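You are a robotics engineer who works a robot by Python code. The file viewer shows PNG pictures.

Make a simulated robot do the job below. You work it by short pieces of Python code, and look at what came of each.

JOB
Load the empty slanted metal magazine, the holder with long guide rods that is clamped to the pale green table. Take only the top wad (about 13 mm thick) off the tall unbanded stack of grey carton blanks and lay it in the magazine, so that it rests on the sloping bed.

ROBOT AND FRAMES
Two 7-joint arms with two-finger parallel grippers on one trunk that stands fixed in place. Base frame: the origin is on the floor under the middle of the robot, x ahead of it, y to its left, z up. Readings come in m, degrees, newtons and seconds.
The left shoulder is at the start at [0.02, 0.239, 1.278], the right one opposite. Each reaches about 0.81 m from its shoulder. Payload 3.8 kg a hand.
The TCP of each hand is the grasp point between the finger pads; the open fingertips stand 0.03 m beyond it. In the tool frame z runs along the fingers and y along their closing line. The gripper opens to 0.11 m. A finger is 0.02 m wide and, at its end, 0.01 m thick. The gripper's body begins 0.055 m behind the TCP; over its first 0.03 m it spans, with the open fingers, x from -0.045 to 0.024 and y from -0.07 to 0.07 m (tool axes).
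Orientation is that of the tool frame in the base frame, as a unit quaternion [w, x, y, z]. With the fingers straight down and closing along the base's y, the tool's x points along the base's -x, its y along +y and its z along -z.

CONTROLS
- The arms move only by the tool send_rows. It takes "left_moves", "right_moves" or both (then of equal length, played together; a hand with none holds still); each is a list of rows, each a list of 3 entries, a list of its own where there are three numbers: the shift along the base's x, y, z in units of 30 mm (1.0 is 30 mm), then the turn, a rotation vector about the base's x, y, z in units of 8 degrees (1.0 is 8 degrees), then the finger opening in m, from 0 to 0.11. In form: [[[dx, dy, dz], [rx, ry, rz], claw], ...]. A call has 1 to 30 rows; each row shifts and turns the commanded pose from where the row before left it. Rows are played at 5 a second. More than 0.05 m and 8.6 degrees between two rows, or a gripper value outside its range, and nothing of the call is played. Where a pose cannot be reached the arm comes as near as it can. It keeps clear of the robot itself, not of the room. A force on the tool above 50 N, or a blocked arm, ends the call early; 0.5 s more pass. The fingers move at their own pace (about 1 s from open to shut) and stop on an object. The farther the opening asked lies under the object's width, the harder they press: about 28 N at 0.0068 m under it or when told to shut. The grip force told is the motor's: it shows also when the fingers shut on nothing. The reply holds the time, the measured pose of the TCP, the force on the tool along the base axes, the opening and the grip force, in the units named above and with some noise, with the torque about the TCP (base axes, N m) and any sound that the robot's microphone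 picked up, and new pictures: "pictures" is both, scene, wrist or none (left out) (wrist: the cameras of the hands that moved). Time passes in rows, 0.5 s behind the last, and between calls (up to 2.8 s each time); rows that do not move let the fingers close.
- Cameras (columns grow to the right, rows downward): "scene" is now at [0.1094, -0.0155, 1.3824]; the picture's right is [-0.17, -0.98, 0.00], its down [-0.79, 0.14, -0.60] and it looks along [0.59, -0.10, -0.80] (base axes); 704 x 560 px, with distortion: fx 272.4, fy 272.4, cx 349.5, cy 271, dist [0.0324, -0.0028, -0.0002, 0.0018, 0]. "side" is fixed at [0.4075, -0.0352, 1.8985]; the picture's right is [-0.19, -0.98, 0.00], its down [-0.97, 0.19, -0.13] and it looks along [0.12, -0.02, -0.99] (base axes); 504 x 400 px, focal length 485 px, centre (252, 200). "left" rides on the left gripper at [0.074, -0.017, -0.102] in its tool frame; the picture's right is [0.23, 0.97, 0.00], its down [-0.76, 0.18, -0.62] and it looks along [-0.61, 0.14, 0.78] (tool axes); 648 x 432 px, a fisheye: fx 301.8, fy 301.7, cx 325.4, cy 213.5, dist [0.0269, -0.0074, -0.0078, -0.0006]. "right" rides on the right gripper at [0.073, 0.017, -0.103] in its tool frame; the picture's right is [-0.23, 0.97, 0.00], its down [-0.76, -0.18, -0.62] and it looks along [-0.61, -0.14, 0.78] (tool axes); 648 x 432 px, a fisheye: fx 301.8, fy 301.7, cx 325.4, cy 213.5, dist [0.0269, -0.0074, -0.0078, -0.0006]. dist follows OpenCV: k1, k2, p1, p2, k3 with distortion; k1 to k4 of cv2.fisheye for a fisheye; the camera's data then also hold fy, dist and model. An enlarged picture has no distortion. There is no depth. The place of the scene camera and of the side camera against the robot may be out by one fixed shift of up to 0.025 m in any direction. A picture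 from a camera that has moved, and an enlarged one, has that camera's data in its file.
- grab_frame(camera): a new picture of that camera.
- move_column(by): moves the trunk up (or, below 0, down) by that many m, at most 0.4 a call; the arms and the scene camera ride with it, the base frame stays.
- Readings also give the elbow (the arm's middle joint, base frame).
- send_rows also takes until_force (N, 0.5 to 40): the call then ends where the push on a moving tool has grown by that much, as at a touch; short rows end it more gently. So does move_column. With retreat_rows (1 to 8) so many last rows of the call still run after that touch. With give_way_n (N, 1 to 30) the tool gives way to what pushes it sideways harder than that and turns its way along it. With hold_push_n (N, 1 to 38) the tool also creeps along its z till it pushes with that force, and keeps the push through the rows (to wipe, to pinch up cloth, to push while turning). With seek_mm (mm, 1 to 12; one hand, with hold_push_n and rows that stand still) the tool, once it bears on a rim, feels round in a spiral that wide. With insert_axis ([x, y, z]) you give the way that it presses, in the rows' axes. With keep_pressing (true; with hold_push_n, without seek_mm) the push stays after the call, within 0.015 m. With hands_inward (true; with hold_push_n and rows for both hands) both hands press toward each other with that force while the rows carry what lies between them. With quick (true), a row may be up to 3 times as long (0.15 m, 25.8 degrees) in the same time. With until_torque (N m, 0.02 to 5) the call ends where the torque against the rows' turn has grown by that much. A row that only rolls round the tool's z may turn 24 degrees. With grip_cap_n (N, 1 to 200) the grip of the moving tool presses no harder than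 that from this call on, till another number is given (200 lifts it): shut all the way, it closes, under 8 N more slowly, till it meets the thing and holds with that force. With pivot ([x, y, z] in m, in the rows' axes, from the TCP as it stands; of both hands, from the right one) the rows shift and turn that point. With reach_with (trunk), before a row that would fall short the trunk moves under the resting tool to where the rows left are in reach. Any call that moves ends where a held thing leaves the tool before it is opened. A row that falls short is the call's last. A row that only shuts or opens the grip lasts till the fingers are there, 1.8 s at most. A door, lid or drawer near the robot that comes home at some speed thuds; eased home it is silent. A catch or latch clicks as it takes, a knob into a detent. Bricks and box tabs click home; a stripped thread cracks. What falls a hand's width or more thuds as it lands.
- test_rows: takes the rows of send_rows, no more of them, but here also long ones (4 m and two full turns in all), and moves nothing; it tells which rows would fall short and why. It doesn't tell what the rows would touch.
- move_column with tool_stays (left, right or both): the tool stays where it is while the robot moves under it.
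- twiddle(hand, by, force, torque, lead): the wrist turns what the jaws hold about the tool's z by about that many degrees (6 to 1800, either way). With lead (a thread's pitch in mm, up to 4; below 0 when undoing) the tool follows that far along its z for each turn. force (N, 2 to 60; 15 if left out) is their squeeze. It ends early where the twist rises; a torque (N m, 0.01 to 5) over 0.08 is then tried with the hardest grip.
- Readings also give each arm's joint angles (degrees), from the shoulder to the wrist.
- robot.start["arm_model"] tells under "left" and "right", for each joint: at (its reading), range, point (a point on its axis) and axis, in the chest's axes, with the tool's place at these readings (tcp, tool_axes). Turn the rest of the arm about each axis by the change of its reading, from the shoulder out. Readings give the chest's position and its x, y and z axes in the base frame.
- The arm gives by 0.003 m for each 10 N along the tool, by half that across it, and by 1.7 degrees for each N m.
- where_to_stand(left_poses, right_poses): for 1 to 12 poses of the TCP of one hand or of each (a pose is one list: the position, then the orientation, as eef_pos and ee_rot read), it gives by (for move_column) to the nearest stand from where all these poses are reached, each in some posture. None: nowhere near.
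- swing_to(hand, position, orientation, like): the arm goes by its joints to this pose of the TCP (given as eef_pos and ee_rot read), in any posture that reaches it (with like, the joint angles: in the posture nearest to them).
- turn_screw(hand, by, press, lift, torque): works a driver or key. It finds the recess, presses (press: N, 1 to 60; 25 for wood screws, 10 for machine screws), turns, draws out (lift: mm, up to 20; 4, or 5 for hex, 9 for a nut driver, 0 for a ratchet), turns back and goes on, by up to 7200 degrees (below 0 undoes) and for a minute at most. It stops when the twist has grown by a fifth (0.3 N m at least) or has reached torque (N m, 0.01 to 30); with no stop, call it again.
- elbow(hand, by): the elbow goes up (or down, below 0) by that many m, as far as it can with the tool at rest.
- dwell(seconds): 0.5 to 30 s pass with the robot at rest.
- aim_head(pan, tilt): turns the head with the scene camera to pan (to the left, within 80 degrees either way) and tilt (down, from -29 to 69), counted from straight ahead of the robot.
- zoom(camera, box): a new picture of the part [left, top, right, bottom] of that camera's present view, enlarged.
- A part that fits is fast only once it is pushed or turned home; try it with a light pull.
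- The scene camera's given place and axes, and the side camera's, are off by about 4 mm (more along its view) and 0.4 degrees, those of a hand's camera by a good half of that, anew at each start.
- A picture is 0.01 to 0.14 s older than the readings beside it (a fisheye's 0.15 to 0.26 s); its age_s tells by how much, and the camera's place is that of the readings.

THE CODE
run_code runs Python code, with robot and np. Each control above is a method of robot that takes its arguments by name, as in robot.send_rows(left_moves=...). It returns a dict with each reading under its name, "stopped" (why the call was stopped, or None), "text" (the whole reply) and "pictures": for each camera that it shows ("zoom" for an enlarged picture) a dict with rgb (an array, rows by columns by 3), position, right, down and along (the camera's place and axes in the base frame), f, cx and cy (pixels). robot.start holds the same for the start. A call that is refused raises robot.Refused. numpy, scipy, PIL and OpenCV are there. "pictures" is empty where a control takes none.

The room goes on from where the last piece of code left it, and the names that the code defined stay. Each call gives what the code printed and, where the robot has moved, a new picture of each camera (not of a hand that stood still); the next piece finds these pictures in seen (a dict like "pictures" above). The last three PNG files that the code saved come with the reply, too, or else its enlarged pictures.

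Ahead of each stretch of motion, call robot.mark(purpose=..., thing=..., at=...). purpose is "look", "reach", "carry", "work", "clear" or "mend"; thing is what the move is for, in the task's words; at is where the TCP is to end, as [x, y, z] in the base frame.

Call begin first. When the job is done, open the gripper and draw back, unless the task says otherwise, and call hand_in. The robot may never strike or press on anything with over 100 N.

Request:
begin()

```text
The code runs in /workdir/runs/start0.
time_s: 0.0
left_eef_pos: [0.4287, 0.1333, 1.1753]
left_ee_rot: [0.0, 0.0, 1.0, 0.0]
left_wrist_force: [-0.1, 1.2, 0.0]
left_torque: [-0.04, -0.01, -0.01]
left_opening: 0.1102
left_finger_force: 0.1
left_joint angles: [100.2, 35.2, -87.7, 103.8, -79.9, 95.9, -110.7]
left_elbow: [0.2975, 0.3991, 1.3286]
right_eef_pos: [0.4209, -0.2433, 1.1679]
right_ee_rot: [-0.001, 0.001, 1.0, 0.0]
right_wrist_force: [0.0, 0.0, 0.4]
right_torque: [-0.02, -0.01, 0.05]
right_opening: 0.1099
right_finger_force: 0.0
right_joint angles: [90.2, 51.5, -75.9, 109.0, -85.1, 103.4, -121.9]
right_elbow: [0.2453, -0.475, 1.2841]
trunk travel left (down, up): [-0.375, 0.195]
chest position: [0.001, -0.0003, 1.2781]
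chest axes: [[1.0, -0.0004, 0.0], [0.0004, 1.0, 0.0], [0.0, 0.0, 1.0]]
head pan, tilt: [-9.9, 53.1]
at 0 s; pictures: scene, right, left, side
```

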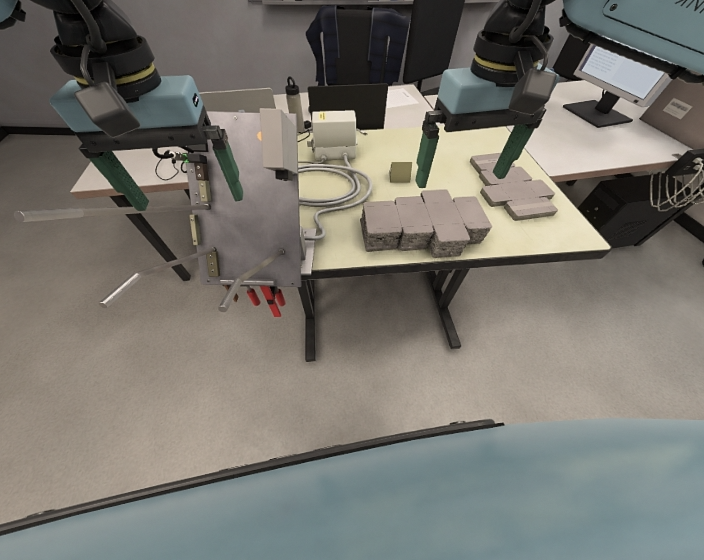

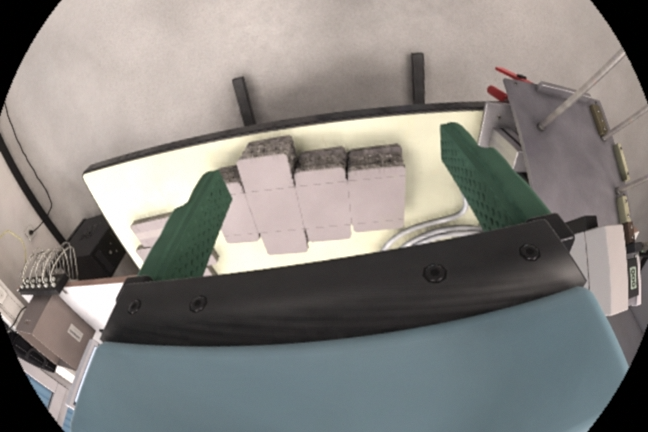

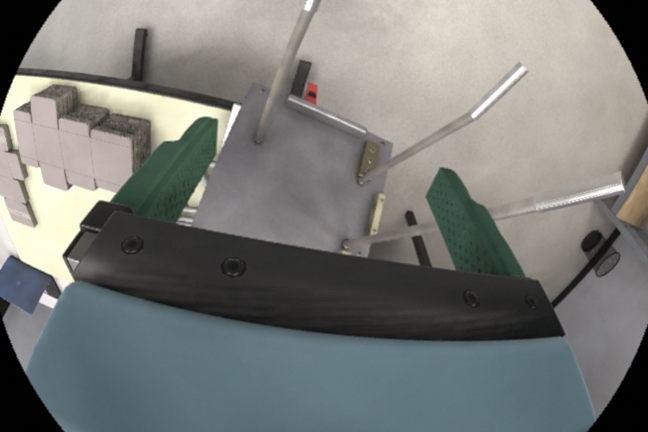

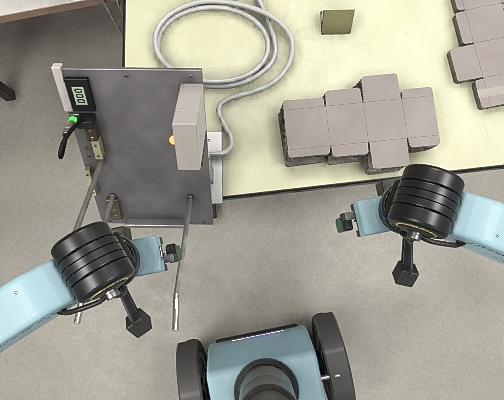

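```python
import os, json
print(robot.start.keys())
for k,v in robot.start['pictures'].items():
    print(k,{a:(b if a!='rgb' else b.shape) for a,b in v.items()})
print(robot.start['arm_model'])
r=robot.zoom(camera='scene',box=[340,140,520,280]); z1=r['pictures']['zoom']
r=robot.zoom(camera='scene',box=[90,90,350,330]); z2=r['pictures']['zoom']
r=robot.zoom(camera='side',box=[260,50,460,200]); z3=r['pictures']['zoom']
print({a:(b if a!='rgb' else b.shape) for a,b in z3.items()})
```

```text
dict_keys(['stopped', 'text', 'time_s', 'left_eef_pos', 'left_ee_rot', 'left_wrist_force', 'left_torque', 'left_opening', 'left_finger_force', 'left_joint angles', 'left_elbow', 'right_eef_pos', 'right_ee_rot', 'right_wrist_force', 'right_torque', 'right_opening', 'right_finger_force', 'right_joint angles', 'right_elbow', 'trunk travel left (down, up)', 'chest position', 'chest axes', 'head pan, tilt', 'pictures', 'arm_model'])
scene {'position': array([ 0.1094, -0.0155,  1.3824]), 'right': array([-0.1724, -0.985 ,  0.    ]), 'down': array([-0.7875,  0.1379, -0.6007]), 'along': array([ 0.5917, -0.1036, -0.7995]), 'f': 272.4, 'cx': 349.5, 'cy': 271.0, 'fy': 272.4, 'dist': array([ 0.0324, -0.0028, -0.0002,  0.0018,  0.    ]), 'model': 'radial', 'age_s': 0.025, 'rgb': (560, 704, 3)}
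right {'position': array([ 0.3477, -0.2274,  1.2709]), 'right': array([2.283e-01, 9.736e-01, 8.000e-04]), 'down': array([ 0.7622, -0.1792,  0.622 ]), 'along': array([ 0.6057, -0.1413, -0.783 ]), 'f': 301.8, 'cx': 325.4, 'cy': 213.5, 'fy': 301.7, 'dist': array([ 0.0269, -0.0074, -0.0078, -0.0006]), 'model': 'fisheye', 'age_s': 0.186, 'rgb': (432, 648, 3)}
left {'position': array([0.3537, 0.1184, 1.2786]), 'right': array([-0.2268,  0.9739, -0.0012]), 'down': array([0.7613, 0.1781, 0.6234]), 'along': array([ 0.6073,  0.1405, -0.782 ]), 'f': 301.8, 'cx': 325.4, 'cy': 213.5, 'fy': 301.7, 'dist': array([ 0.0269, -0.0074, -0.0078, -0.0006]), 'model': 'fisheye', 'age_s': 0.166, 'rgb': (432, 648, 3)}
side {'position': array([ 0.4075, -0.0352,  1.8985]), 'right': array([-0.1946, -0.9809,  0.    ]), 'down': array([-0.973 ,  0.1931, -0.1263]), 'along': array([ 0.1239, -0.0246, -0.992 ]), 'f': 485.3, 'cx': 252.0, 'cy': 200.0, 'age_s': 0.097, 'rgb': (400, 504, 3)}
{'left': {'at': [100.23, 35.17, -87.73, 103.77, -79.88, 95.88, -110.71], 'range': [[-66.0, 170.0], [-23.0, 147.0], [-147.0, 147.0], [2.0, 144.0], [-164.0, 164.0], [-115.0, 115.0], [-172.0, 172.0]], 'point': [[0.02, 0.1698, 0.0], [0.02, 0.2388, 0.0], [0.0978, 0.2945, 0.014], [0.2959, 0.4003, 0.051], [0.3565, 0.3225, 0.0659], [0.4277, 0.1343, 0.0867], [0.4277, 0.1343, 0.0317]], 'axis': [[0.0, -1.0, 0.0], [-0.1776, 0.0, 0.9841], [-0.8045, -0.576, -0.1452], [0.1999, -0.0323, -0.9793], [-0.3519, 0.9304, -0.1025], [0.9353, 0.3537, -0.0002], [0.0001, 0.0001, 1.0]], 'slides': [False, False, False, False, False, False, False], 'tcp': [0.4276, 0.1342, -0.1033], 'tool_axes': [[-1.0, -0.0001, 0.0001], [-0.0001, 1.0, -0.0001], [-0.0001, -0.0001, -1.0]]}, 'right': {'at': [90.18, 51.54, -75.92, 108.96, -85.13, 103.39, -121.94], 'range': [[-66.0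, 170.0], [-23.0, 147.0], [-147.0, 147.0], [2.0, 144.0], [-164.0, 164.0], [-115.0, 115.0], [-172.0, 172.0]], 'point': [[0.02, -0.1698, 0.0], [0.02, -0.2388, 0.0], [0.0802, -0.3145, 0.0002], [0.243, -0.4734, 0.0079], [0.3167, -0.411, 0.0324], [0.4211, -0.244, 0.0792], [0.421, -0.244, 0.0242]], 'axis': [[0.0, -1.0, 0.0], [0.0031, 0.0, -1.0], [0.6219, -0.7831, 0.0019], [-0.1935, -0.1513, 0.9694], [0.5155, 0.825, 0.2316], [-0.8482, 0.5297, 0.0009], [-0.0008, 0.0005, -1.0]], 'slides': [False, False, False, False, False, False, False], 'tcp': [0.4209, -0.2439, -0.1108], 'tool_axes': [[-1.0, 0.0008, 0.0008], [0.0008, 1.0, 0.0005], [-0.0008, 0.0005, -1.0]]}}
{'position': array([ 0.4075, -0.0352,  1.8985]), 'right': array([-0.1946, -0.9809,  0.    ]), 'down': array([-0.973 ,  0.1931, -0.1263]), 'along': array([ 0.1239, -0.0246, -0.992 ]), 'f': 1223.0, 'cx': -20.2, 'cy': 389.0, 'age_s': 0.097, 'rgb': (400, 504, 3)}
at 0 s; pictures: 002_zoom.png, 003_zoom.png, 004_zoom.png
```

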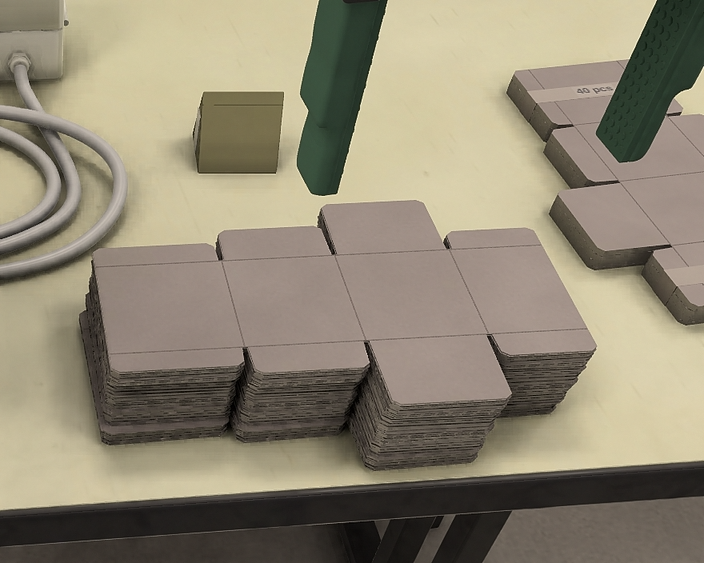

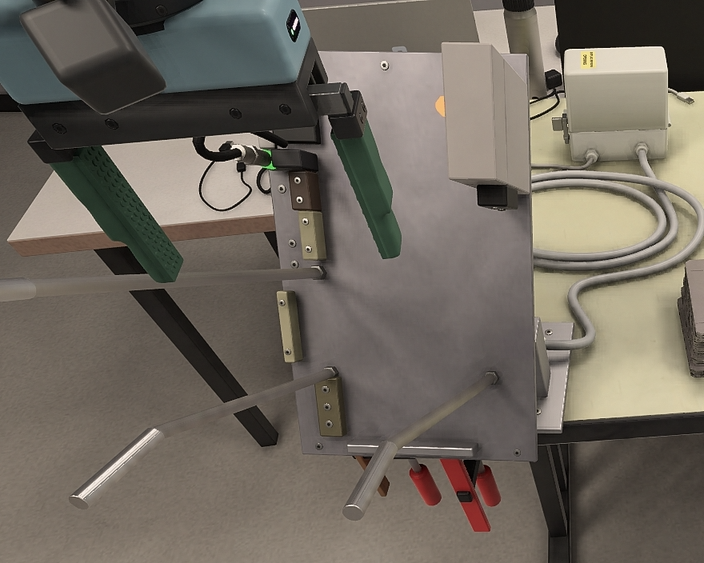

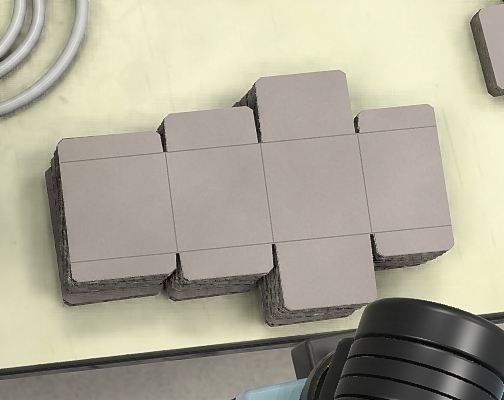

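```python
from PIL import Image
import cv2
Z={}
def zoom(name,cam,box,scale=None):
    r=robot.zoom(camera=cam,box=box); p=r['pictures']['zoom']; Z[name]=p
    return p
Z['s_stack']=z1;Z['s_mag']=z2;Z['t_stack']=z3
def save(name,p,s=1.0):
    im=p['rgb'] if isinstance(p,dict) else p
    if s!=1.0: im=cv2.resize(im,None,fx=s,fy=s,interpolation=cv2.INTER_CUBIC)
    Image.fromarray(im).save(name+'.png')
zoom('t_mag','side',[30,50,250,250]); save('a',Z['t_mag'],2)
zoom('l_mag','left',[180,0,640,300]); save('b',Z['l_mag'],1.6)
zoom('r_stack','right',[200,110,430,270]); save('c',Z['r_stack'],1.6)
```

```text
at 0 s; pictures: a.png, b.png, c.png
```

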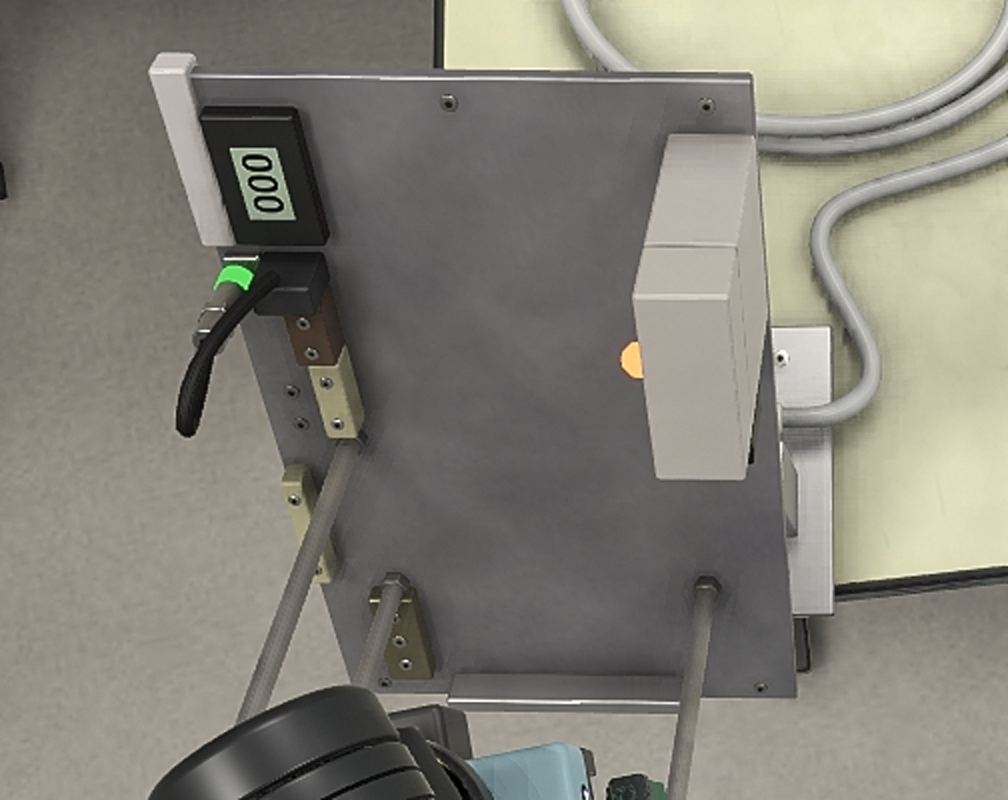

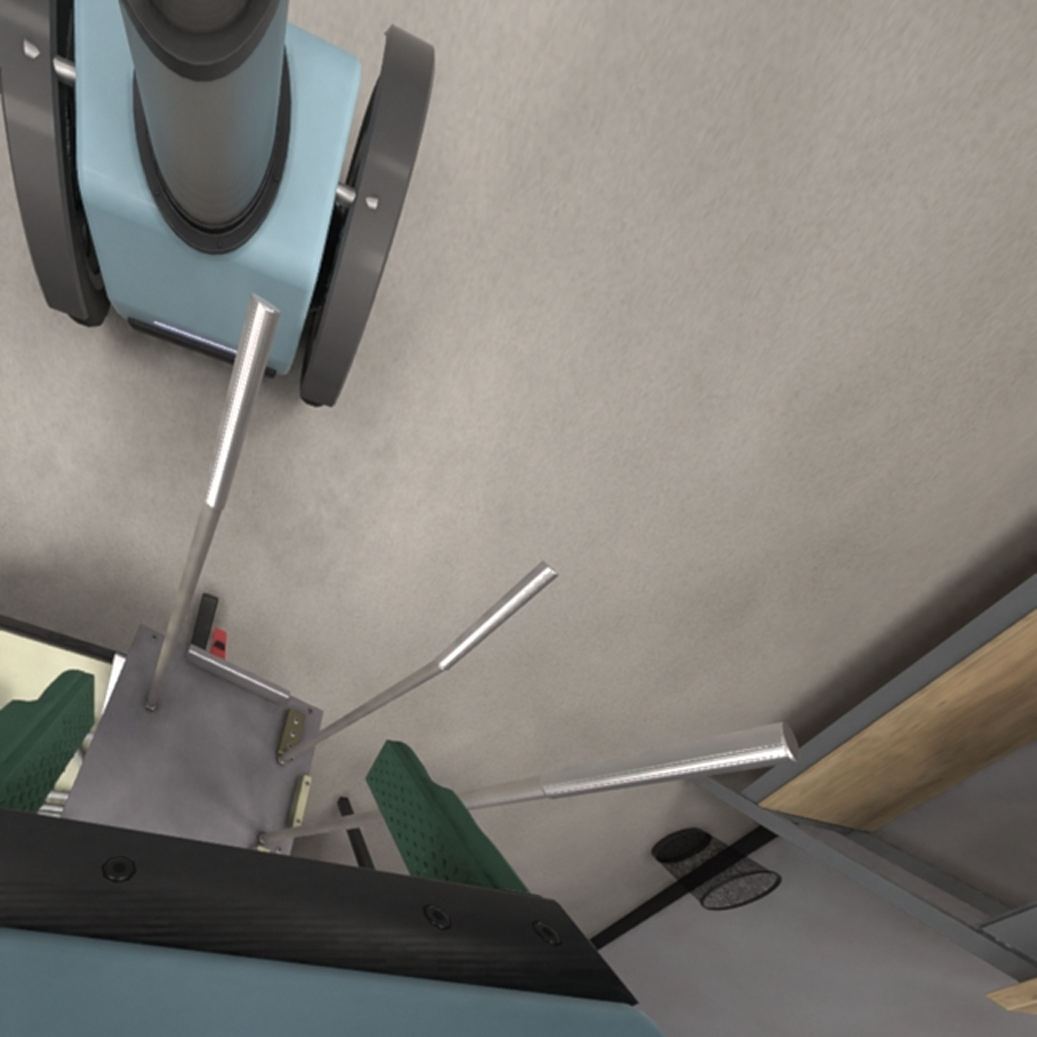

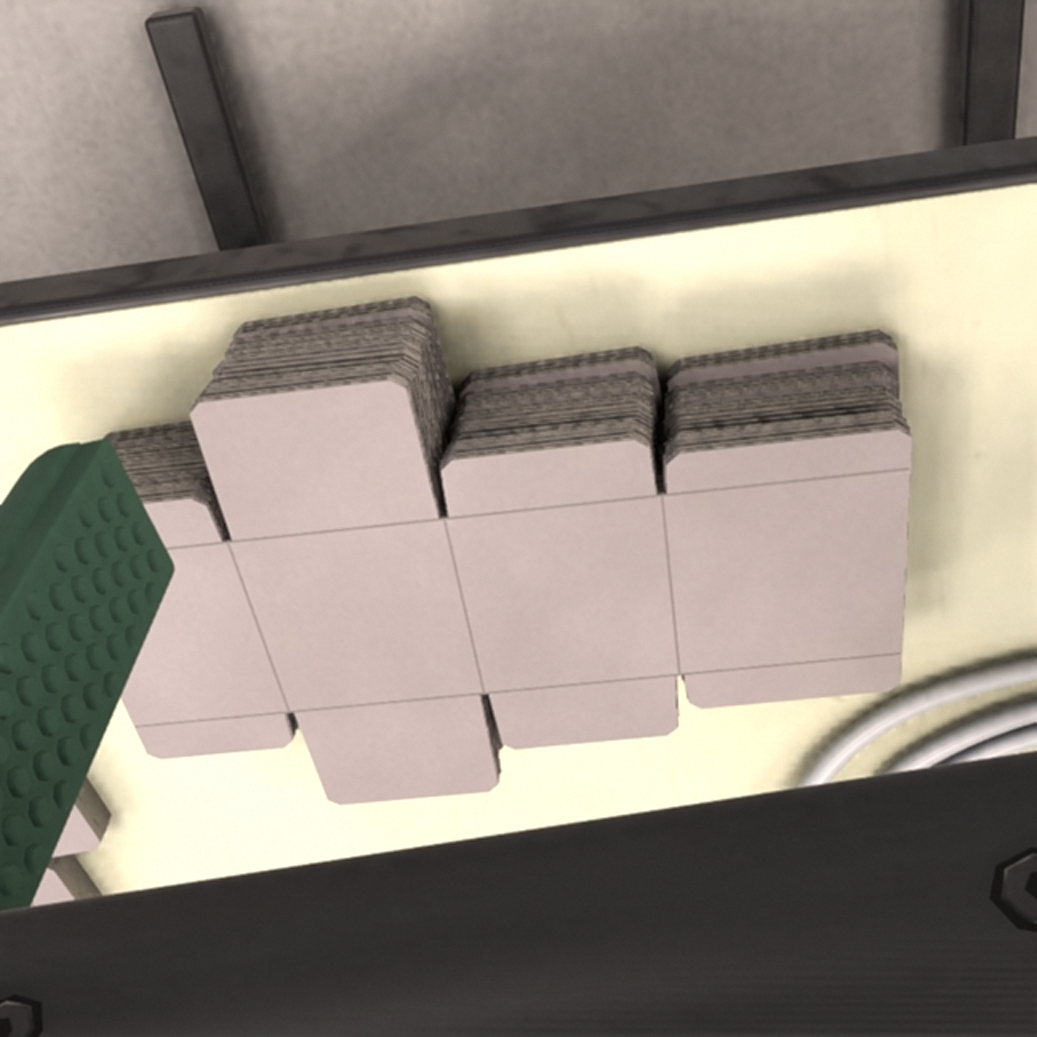

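```python
zoom('s_st1','scene',[355,195,435,259]); save('a',Z['s_st1'],1.6)
zoom('s_st2','scene',[420,200,500,264]); save('b',Z['s_st2'],1.6)
zoom('r_st1','right',[232,125,322,195]); save('c',Z['r_st1'],1.6)
```

```text
at 0 s; pictures: a.png, b.png, c.png
```

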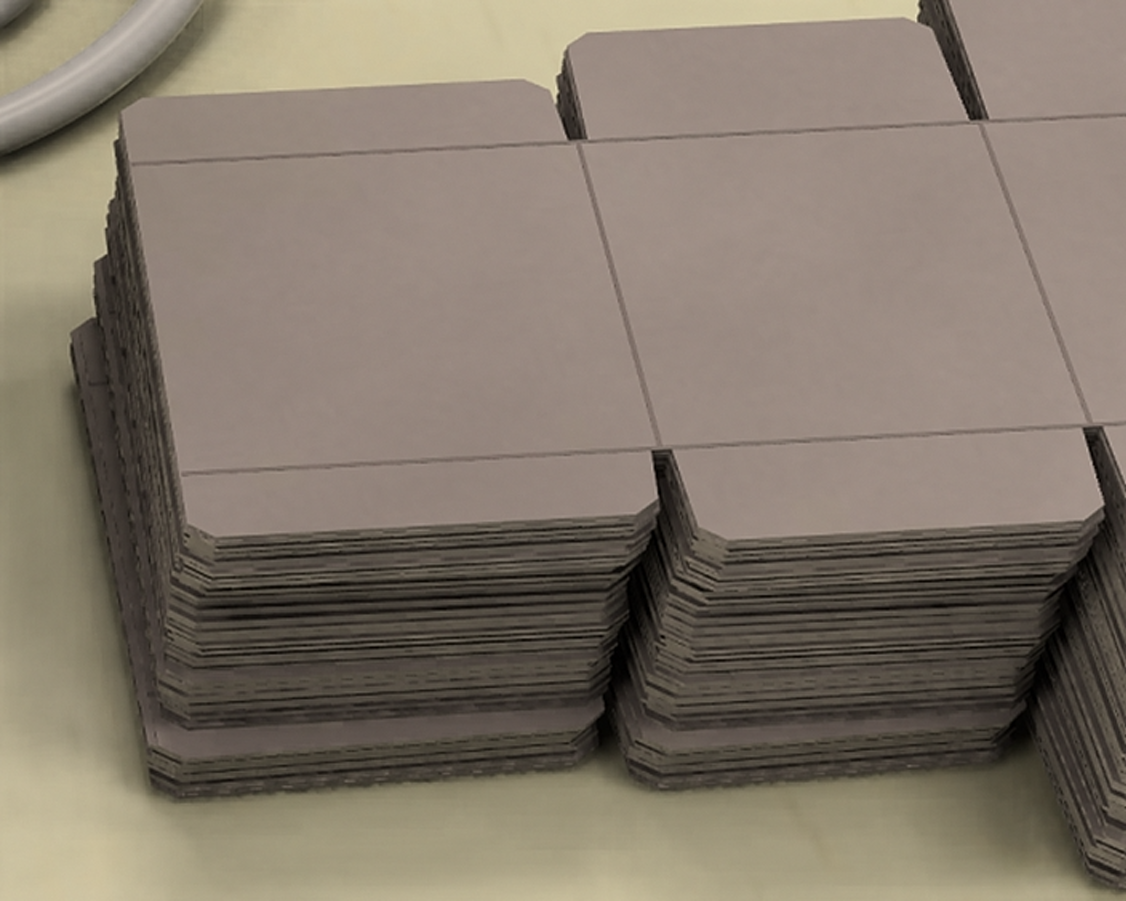

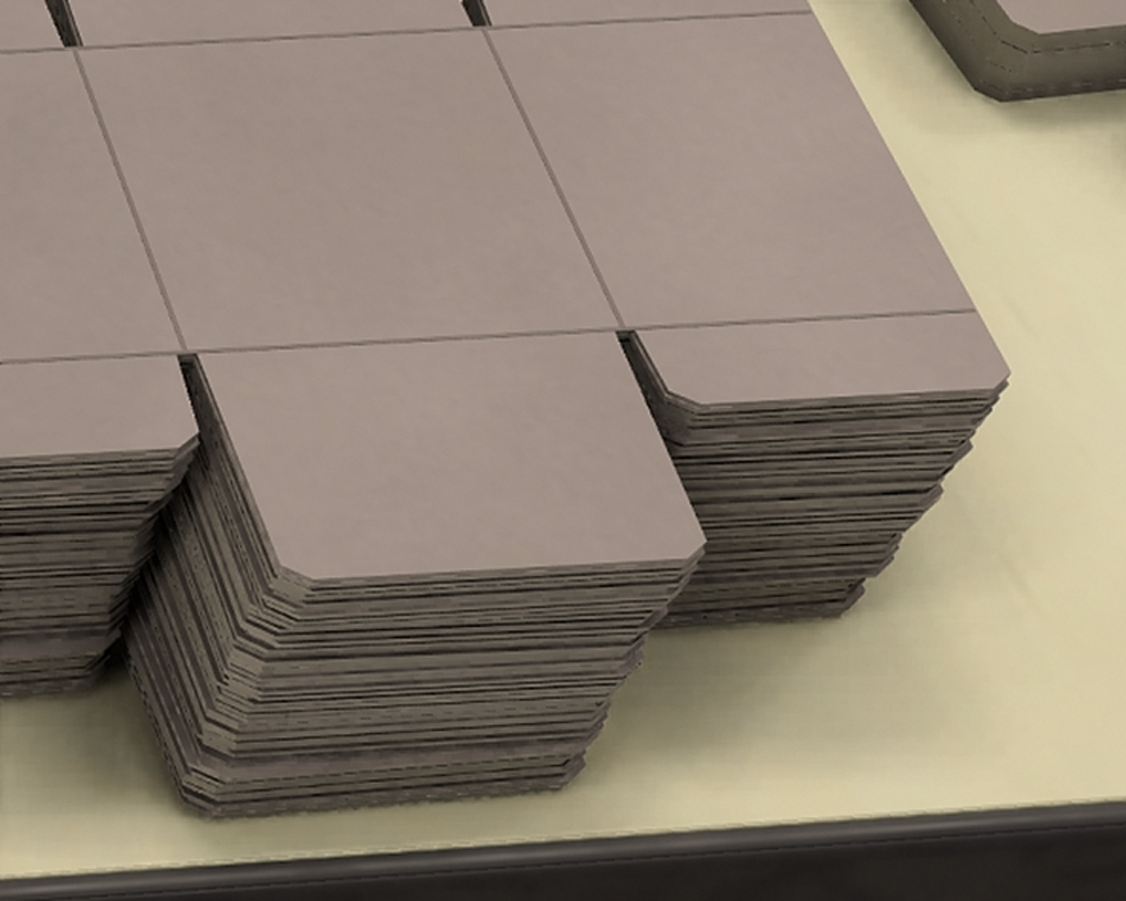

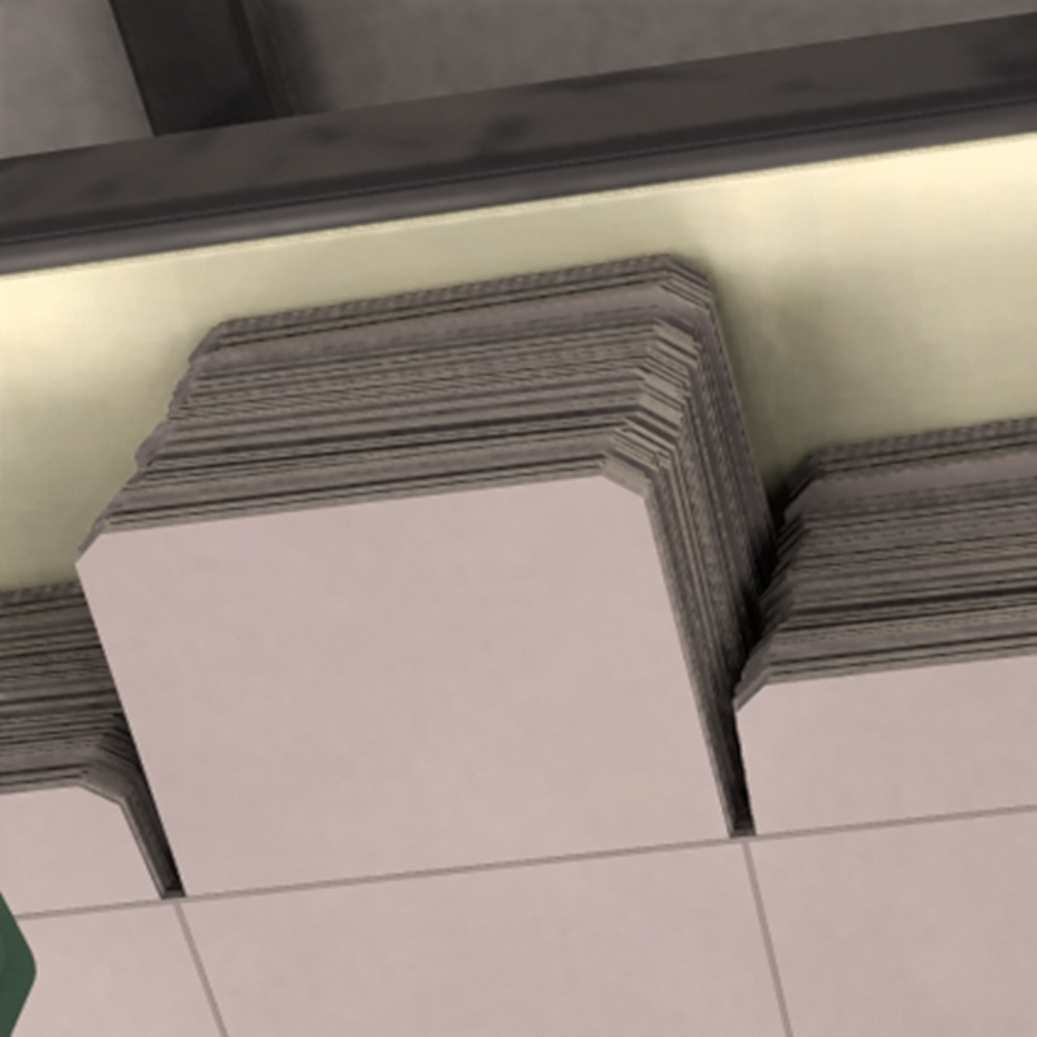

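```python
from scipy.optimize import least_squares
from scipy.spatial.transform import Rotation as Rot
np.set_printoptions(precision=4,suppress=True,linewidth=160)
def Rm(p):
    M=np.array([p['right'],p['down'],p['along']],float).T
    U,_,Vt=np.linalg.svd(M); return U@Vt
def Km(p): return np.array([[p['f'],0,p['cx']],[0,p.get('fy',p['f']),p['cy']],[0,0,1.]])
def nray(p,u,v):
    pt=np.array([[[u,v]]],float)
    if p.get('model')=='fisheye': x=cv2.fisheye.undistortPoints(pt,Km(p),np.array(p['dist'],float))[0,0]
    elif p.get('model')=='radial': x=cv2.undistortPoints(pt,Km(p),np.array(p['dist'],float))[0,0]
    else: x=np.array([(u-p['cx'])/p['f'],(v-p['cy'])/p['f']])
    d=np.array([x[0],x[1],1.]); return d/np.linalg.norm(d)
def ray(p,u,v): return np.array(p['position'],float),Rm(p)@nray(p,u,v)
def tri(rays):
    A=np.zeros((3,3));b=np.zeros(3)
    for o,d in rays:
        M=np.eye(3)-np.outer(d,d);A+=M;b+=M@o
    X=np.linalg.solve(A,b)
    return X,[round(float(np.linalg.norm(np.cross(X-o,d)))*1000,1) for o,d in rays]
def ob(name,u,v,s=1.0): return (name,(u+.5)/s-.5,(v+.5)/s-.5)
for k,v in robot.start['pictures'].items(): Z[k+'0']=v
for k in Z: print(k,Z[k]['f'],Z[k]['cx'],Z[k]['cy'],Z[k]['rgb'].shape,Z[k]['along'])
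F={
'c1n':[ob('t_stack',177,252),ob('s_st1',659,447,1.6),ob('r_stack',662,494,1.6)],
'c1f':[ob('t_stack',166,152),ob('s_st1',579,142,1.6),ob('r_stack',680,675,1.6)],
'c2n':[ob('t_stack',273,243),ob('s_st2',185,352,1.6),ob('r_st1',745,839,1.6)],
'c2f':[ob('t_stack',261,142),ob('s_st2',76,49,1.6),ob('r_stack',483,694,1.6)],
'c3n':[ob('t_stack',371,233),ob('s_st2',623,328,1.6),ob('r_st1',176,899,1.6)],
'c3f':[ob('t_stack',358,133),ob('s_st2',484,28,1.6),ob('r_stack',290,711,1.6)],
'c0n':[ob('t_stack',70,262),ob('s_st1',182,474,1.6),ob('r_stack',909,469,1.6)],
'c0f':[ob('t_stack',60,162),ob('s_st1',130,164,1.6),ob('r_stack',902,653,1.6)],
'c4n':[ob('t_stack',450,226),ob('s_st2',974,311,1.6)],
'c4f':[ob('t_stack',436,126),ob('s_st2',813,13,1.6),ob('r_stack',134,726,1.6)],
'rodR0':[ob('t_mag',707,587,2),ob('s_mag',492,378),ob('l_mag',151,706,1.6)],
'rodL0':[ob('t_mag',394,583,2),ob('s_mag',331,373),ob('l_mag',283,760,1.6)],
'rodU0':[ob('t_mag',348,440,2),ob('s_mag',319,272),ob('l_mag',264,839,1.6)],
'scrR':[ob('t_mag',761,688,2),ob('s_mag',517,453),ob('l_mag',154,637,1.6)],
'scrL':[ob('t_mag',385,682,2),ob('s_mag',318,446),ob('l_mag',310,711,1.6)],
'scrT':[ob('t_mag',448,102,2),ob('s_mag',385,65)],
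'rodR1':[ob('s_mag',391,446),ob('l_mag',213,505,1.6)],
'rodL1':[ob('s_mag',157,432),ob('l_mag',442,666,1.6)],
'rodR2':[ob('s_mag',353,513),ob('l_mag',265,305,1.6),ob('side0',175.5,329)],
'rodL2':[ob('s_mag',79,501),ob('l_mag',550,569,1.6)],
'rodU1':[ob('s_mag',35,288),ob('l_mag',546,788,1.6)],
'rodU2':[ob('scene0',19,216),ob('l_mag',790,742,1.6)],
}
for k,o in F.items():
    print(k,*tri([ray(Z[n],u,v) for n,u,v in o]))
```

```text
s_stack 1080.6 37.7 521.7 (563, 704, 3) [ 0.5917 -0.1036 -0.7995]
s_mag 646.3 652.5 423.4 (563, 704, 3) [ 0.5917 -0.1036 -0.7995]
t_stack 1223.0 -20.2 389.0 (400, 504, 3) [ 0.1239 -0.0246 -0.992 ]
t_mag 970.6 476.0 300.0 (400, 504, 3) [ 0.1239 -0.0246 -0.992 ]
l_mag 233.1 147.9 499.8 (648, 648, 3) [ 0.6073  0.1405 -0.782 ]
r_stack 779.4 356.0 393.0 (648, 648, 3) [ 0.6057 -0.1413 -0.783 ]
s_st1 2402.7 -47.4 668.4 (563, 704, 3) [ 0.5917 -0.1036 -0.7995]
s_st2 2408.7 -615.5 624.1 (563, 704, 3) [ 0.5917 -0.1036 -0.7995]
r_st1 2045.7 670.7 704.5 (648, 648, 3) [ 0.6057 -0.1413 -0.783 ]
scene0 272.4 349.5 271.0 (560, 704, 3) [ 0.5917 -0.1036 -0.7995]
right0 301.8 325.4 213.5 (432, 648, 3) [ 0.6057 -0.1413 -0.783 ]
left0 301.8 325.4 213.5 (432, 648, 3) [ 0.6073  0.1405 -0.782 ]
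side0 485.3 252.0 200.0 (400, 504, 3) [ 0.1239 -0.0246 -0.992 ]
c1n [ 0.6207 -0.2523  0.853 ] [2.5, 4.5, 6.5]
c1f [ 0.712  -0.2618  0.8538] [1.7, 3.6, 4.2]
c2n [ 0.6126 -0.3381  0.8524] [1.9, 4.7, 6.5]
c2f [ 0.7054 -0.3486  0.8513] [0.7, 4.2, 4.9]
c3n [ 0.6039 -0.4258  0.8525] [3.1, 5.0, 7.8]
c3f [ 0.6961 -0.4357  0.8517] [1.8, 4.7, 6.2]
c0n [ 0.6292 -0.1579  0.855 ] [3.3, 3.1, 5.9]
c0f [ 0.7199 -0.1669  0.8559] [2.9, 2.8, 4.4]
c4n [ 0.5981 -0.4918  0.8576] [0.3, 0.3]
c4f [ 0.6878 -0.506   0.8528] [3.3, 4.7, 7.5]
rodR0 [0.561  0.0666 0.8816] [5.8, 5.5, 9.1]
rodL0 [0.5975 0.2319 0.8785] [5.6, 5.2, 8.1]
rodU0 [0.6594 0.2208 0.9588] [3.0, 4.0, 5.0]
scrR [0.5061 0.0538 0.8225] [8.6, 5.4, 11.5]
scrL [0.5524 0.2613 0.8193] [7.7, 5.6, 9.8]
scrT [0.757  0.1162 1.1077] [2.4, 2.4]
rodR1 [0.3584 0.1052 1.0583] [2.7, 2.7]
rodL1 [0.4009 0.2535 1.0528] [1.9, 1.9]
rodR2 [0.3106 0.1143 1.0713] [3.1, 10.7, 13.2]
rodL2 [0.3441 0.2697 1.0681] [1.1, 1.1]
rodU1 [0.4089 0.2487 1.1649] [2.0, 2.0]
rodU2 [0.368  0.2645 1.196 ] [0.0, 0.0]
at 0 s; pictures: none, as the robot has not moved
```

```python
zoom('l_stack','left',[0,70,170,240]); save('a',Z['l_stack'],1.6)
zoom('r_mag','right',[470,40,648,218]); save('b',Z['r_mag'],1.6)
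zoom('l_bed','left',[210,60,410,260]); save('c',Z['l_bed'],1.6)
```

```text
at 0 s; pictures: a.png, b.png, c.png
```

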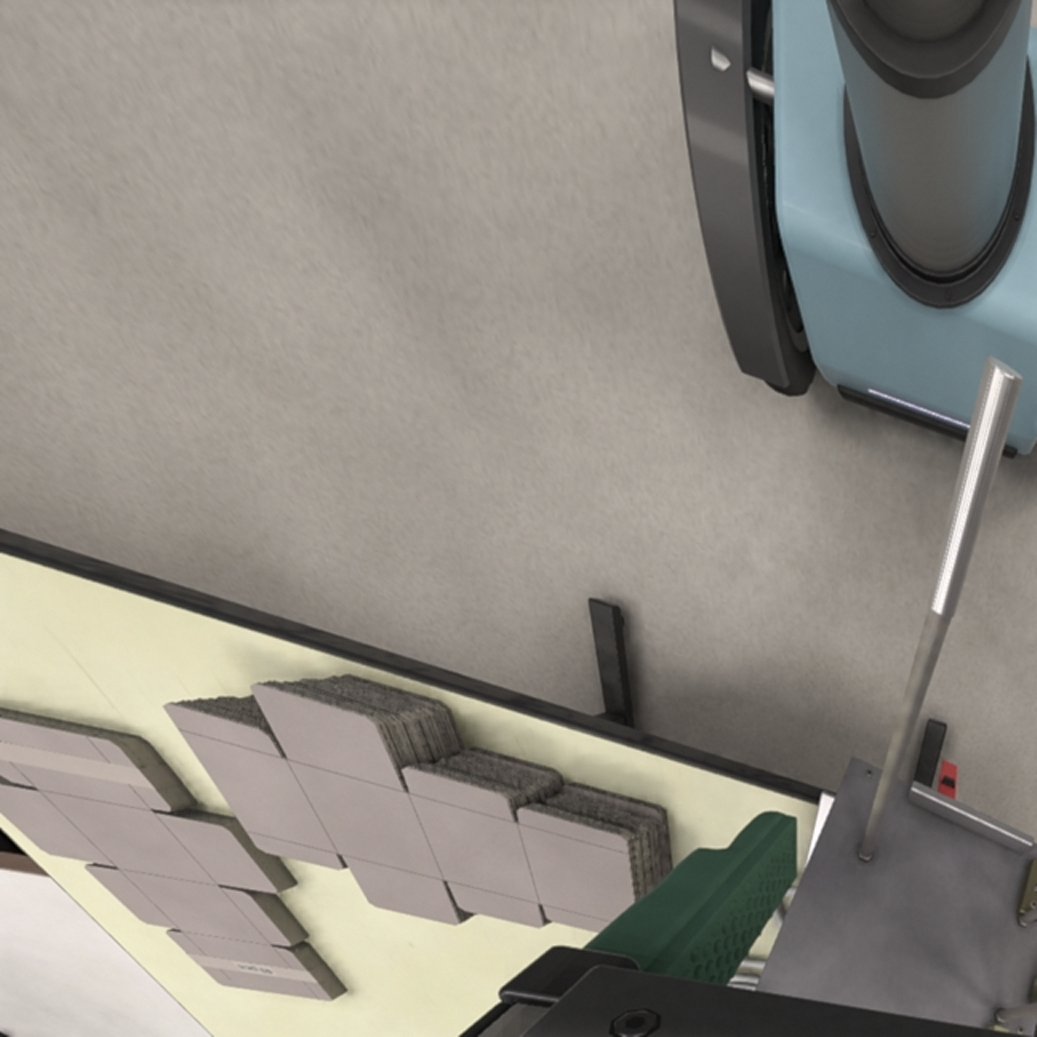

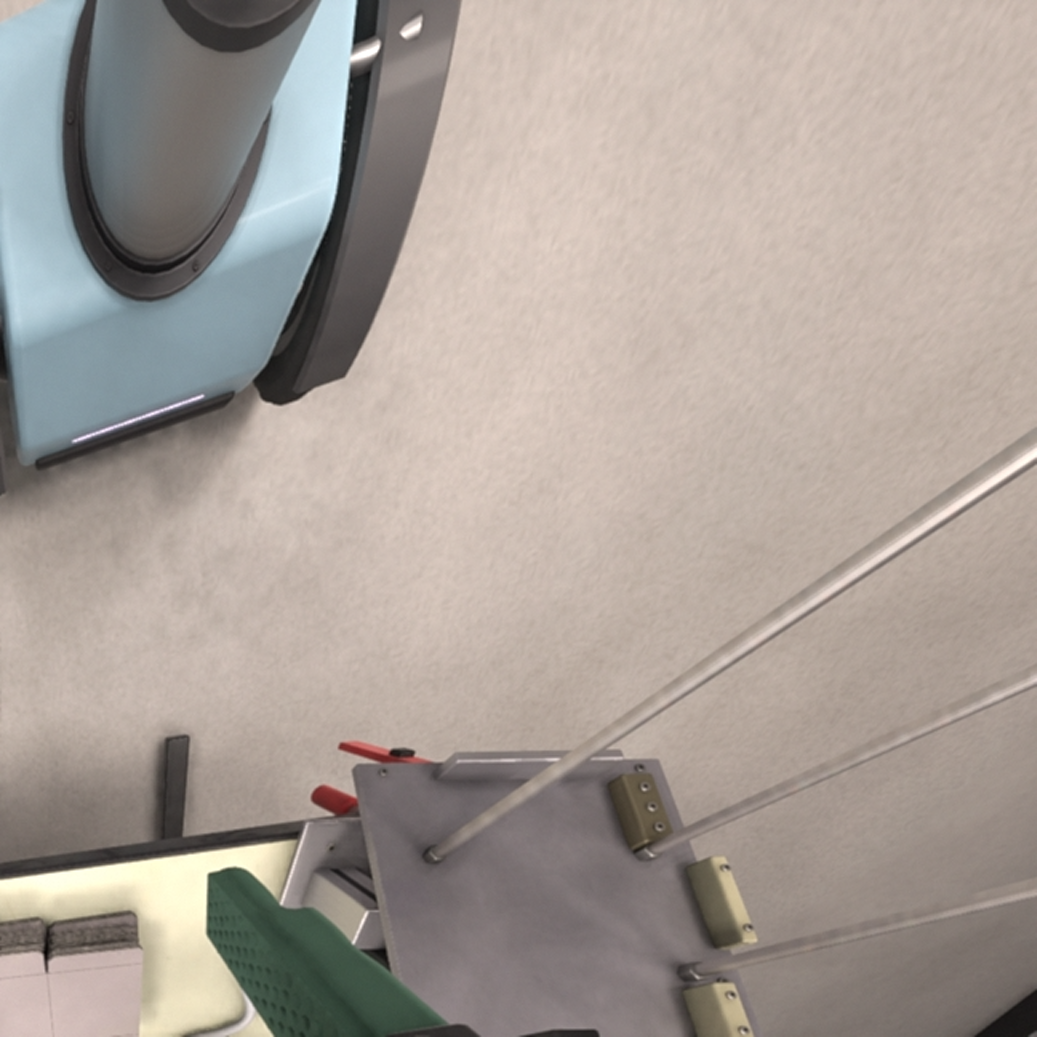

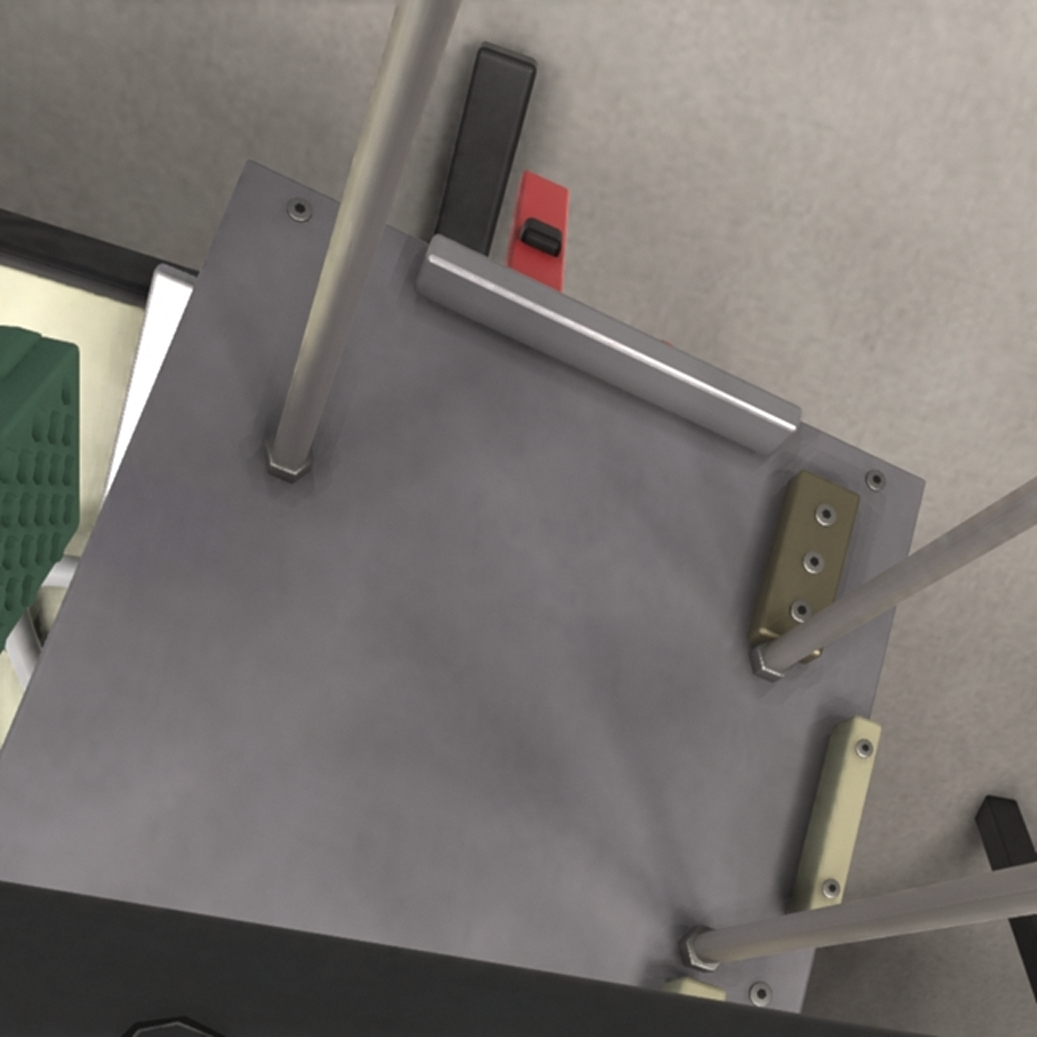

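```python
zoom('s_rf','scene',[405,90,555,210]); save('a',Z['s_rf'],1.6)
zoom('s_lf','scene',[70,100,260,252]); save('b',Z['s_lf'],1.6)
zoom('s_bed','scene',[175,190,335,318]); save('c',Z['s_bed'],1.6)
```

```text
at 0 s; pictures: a.png, b.png, c.png
```

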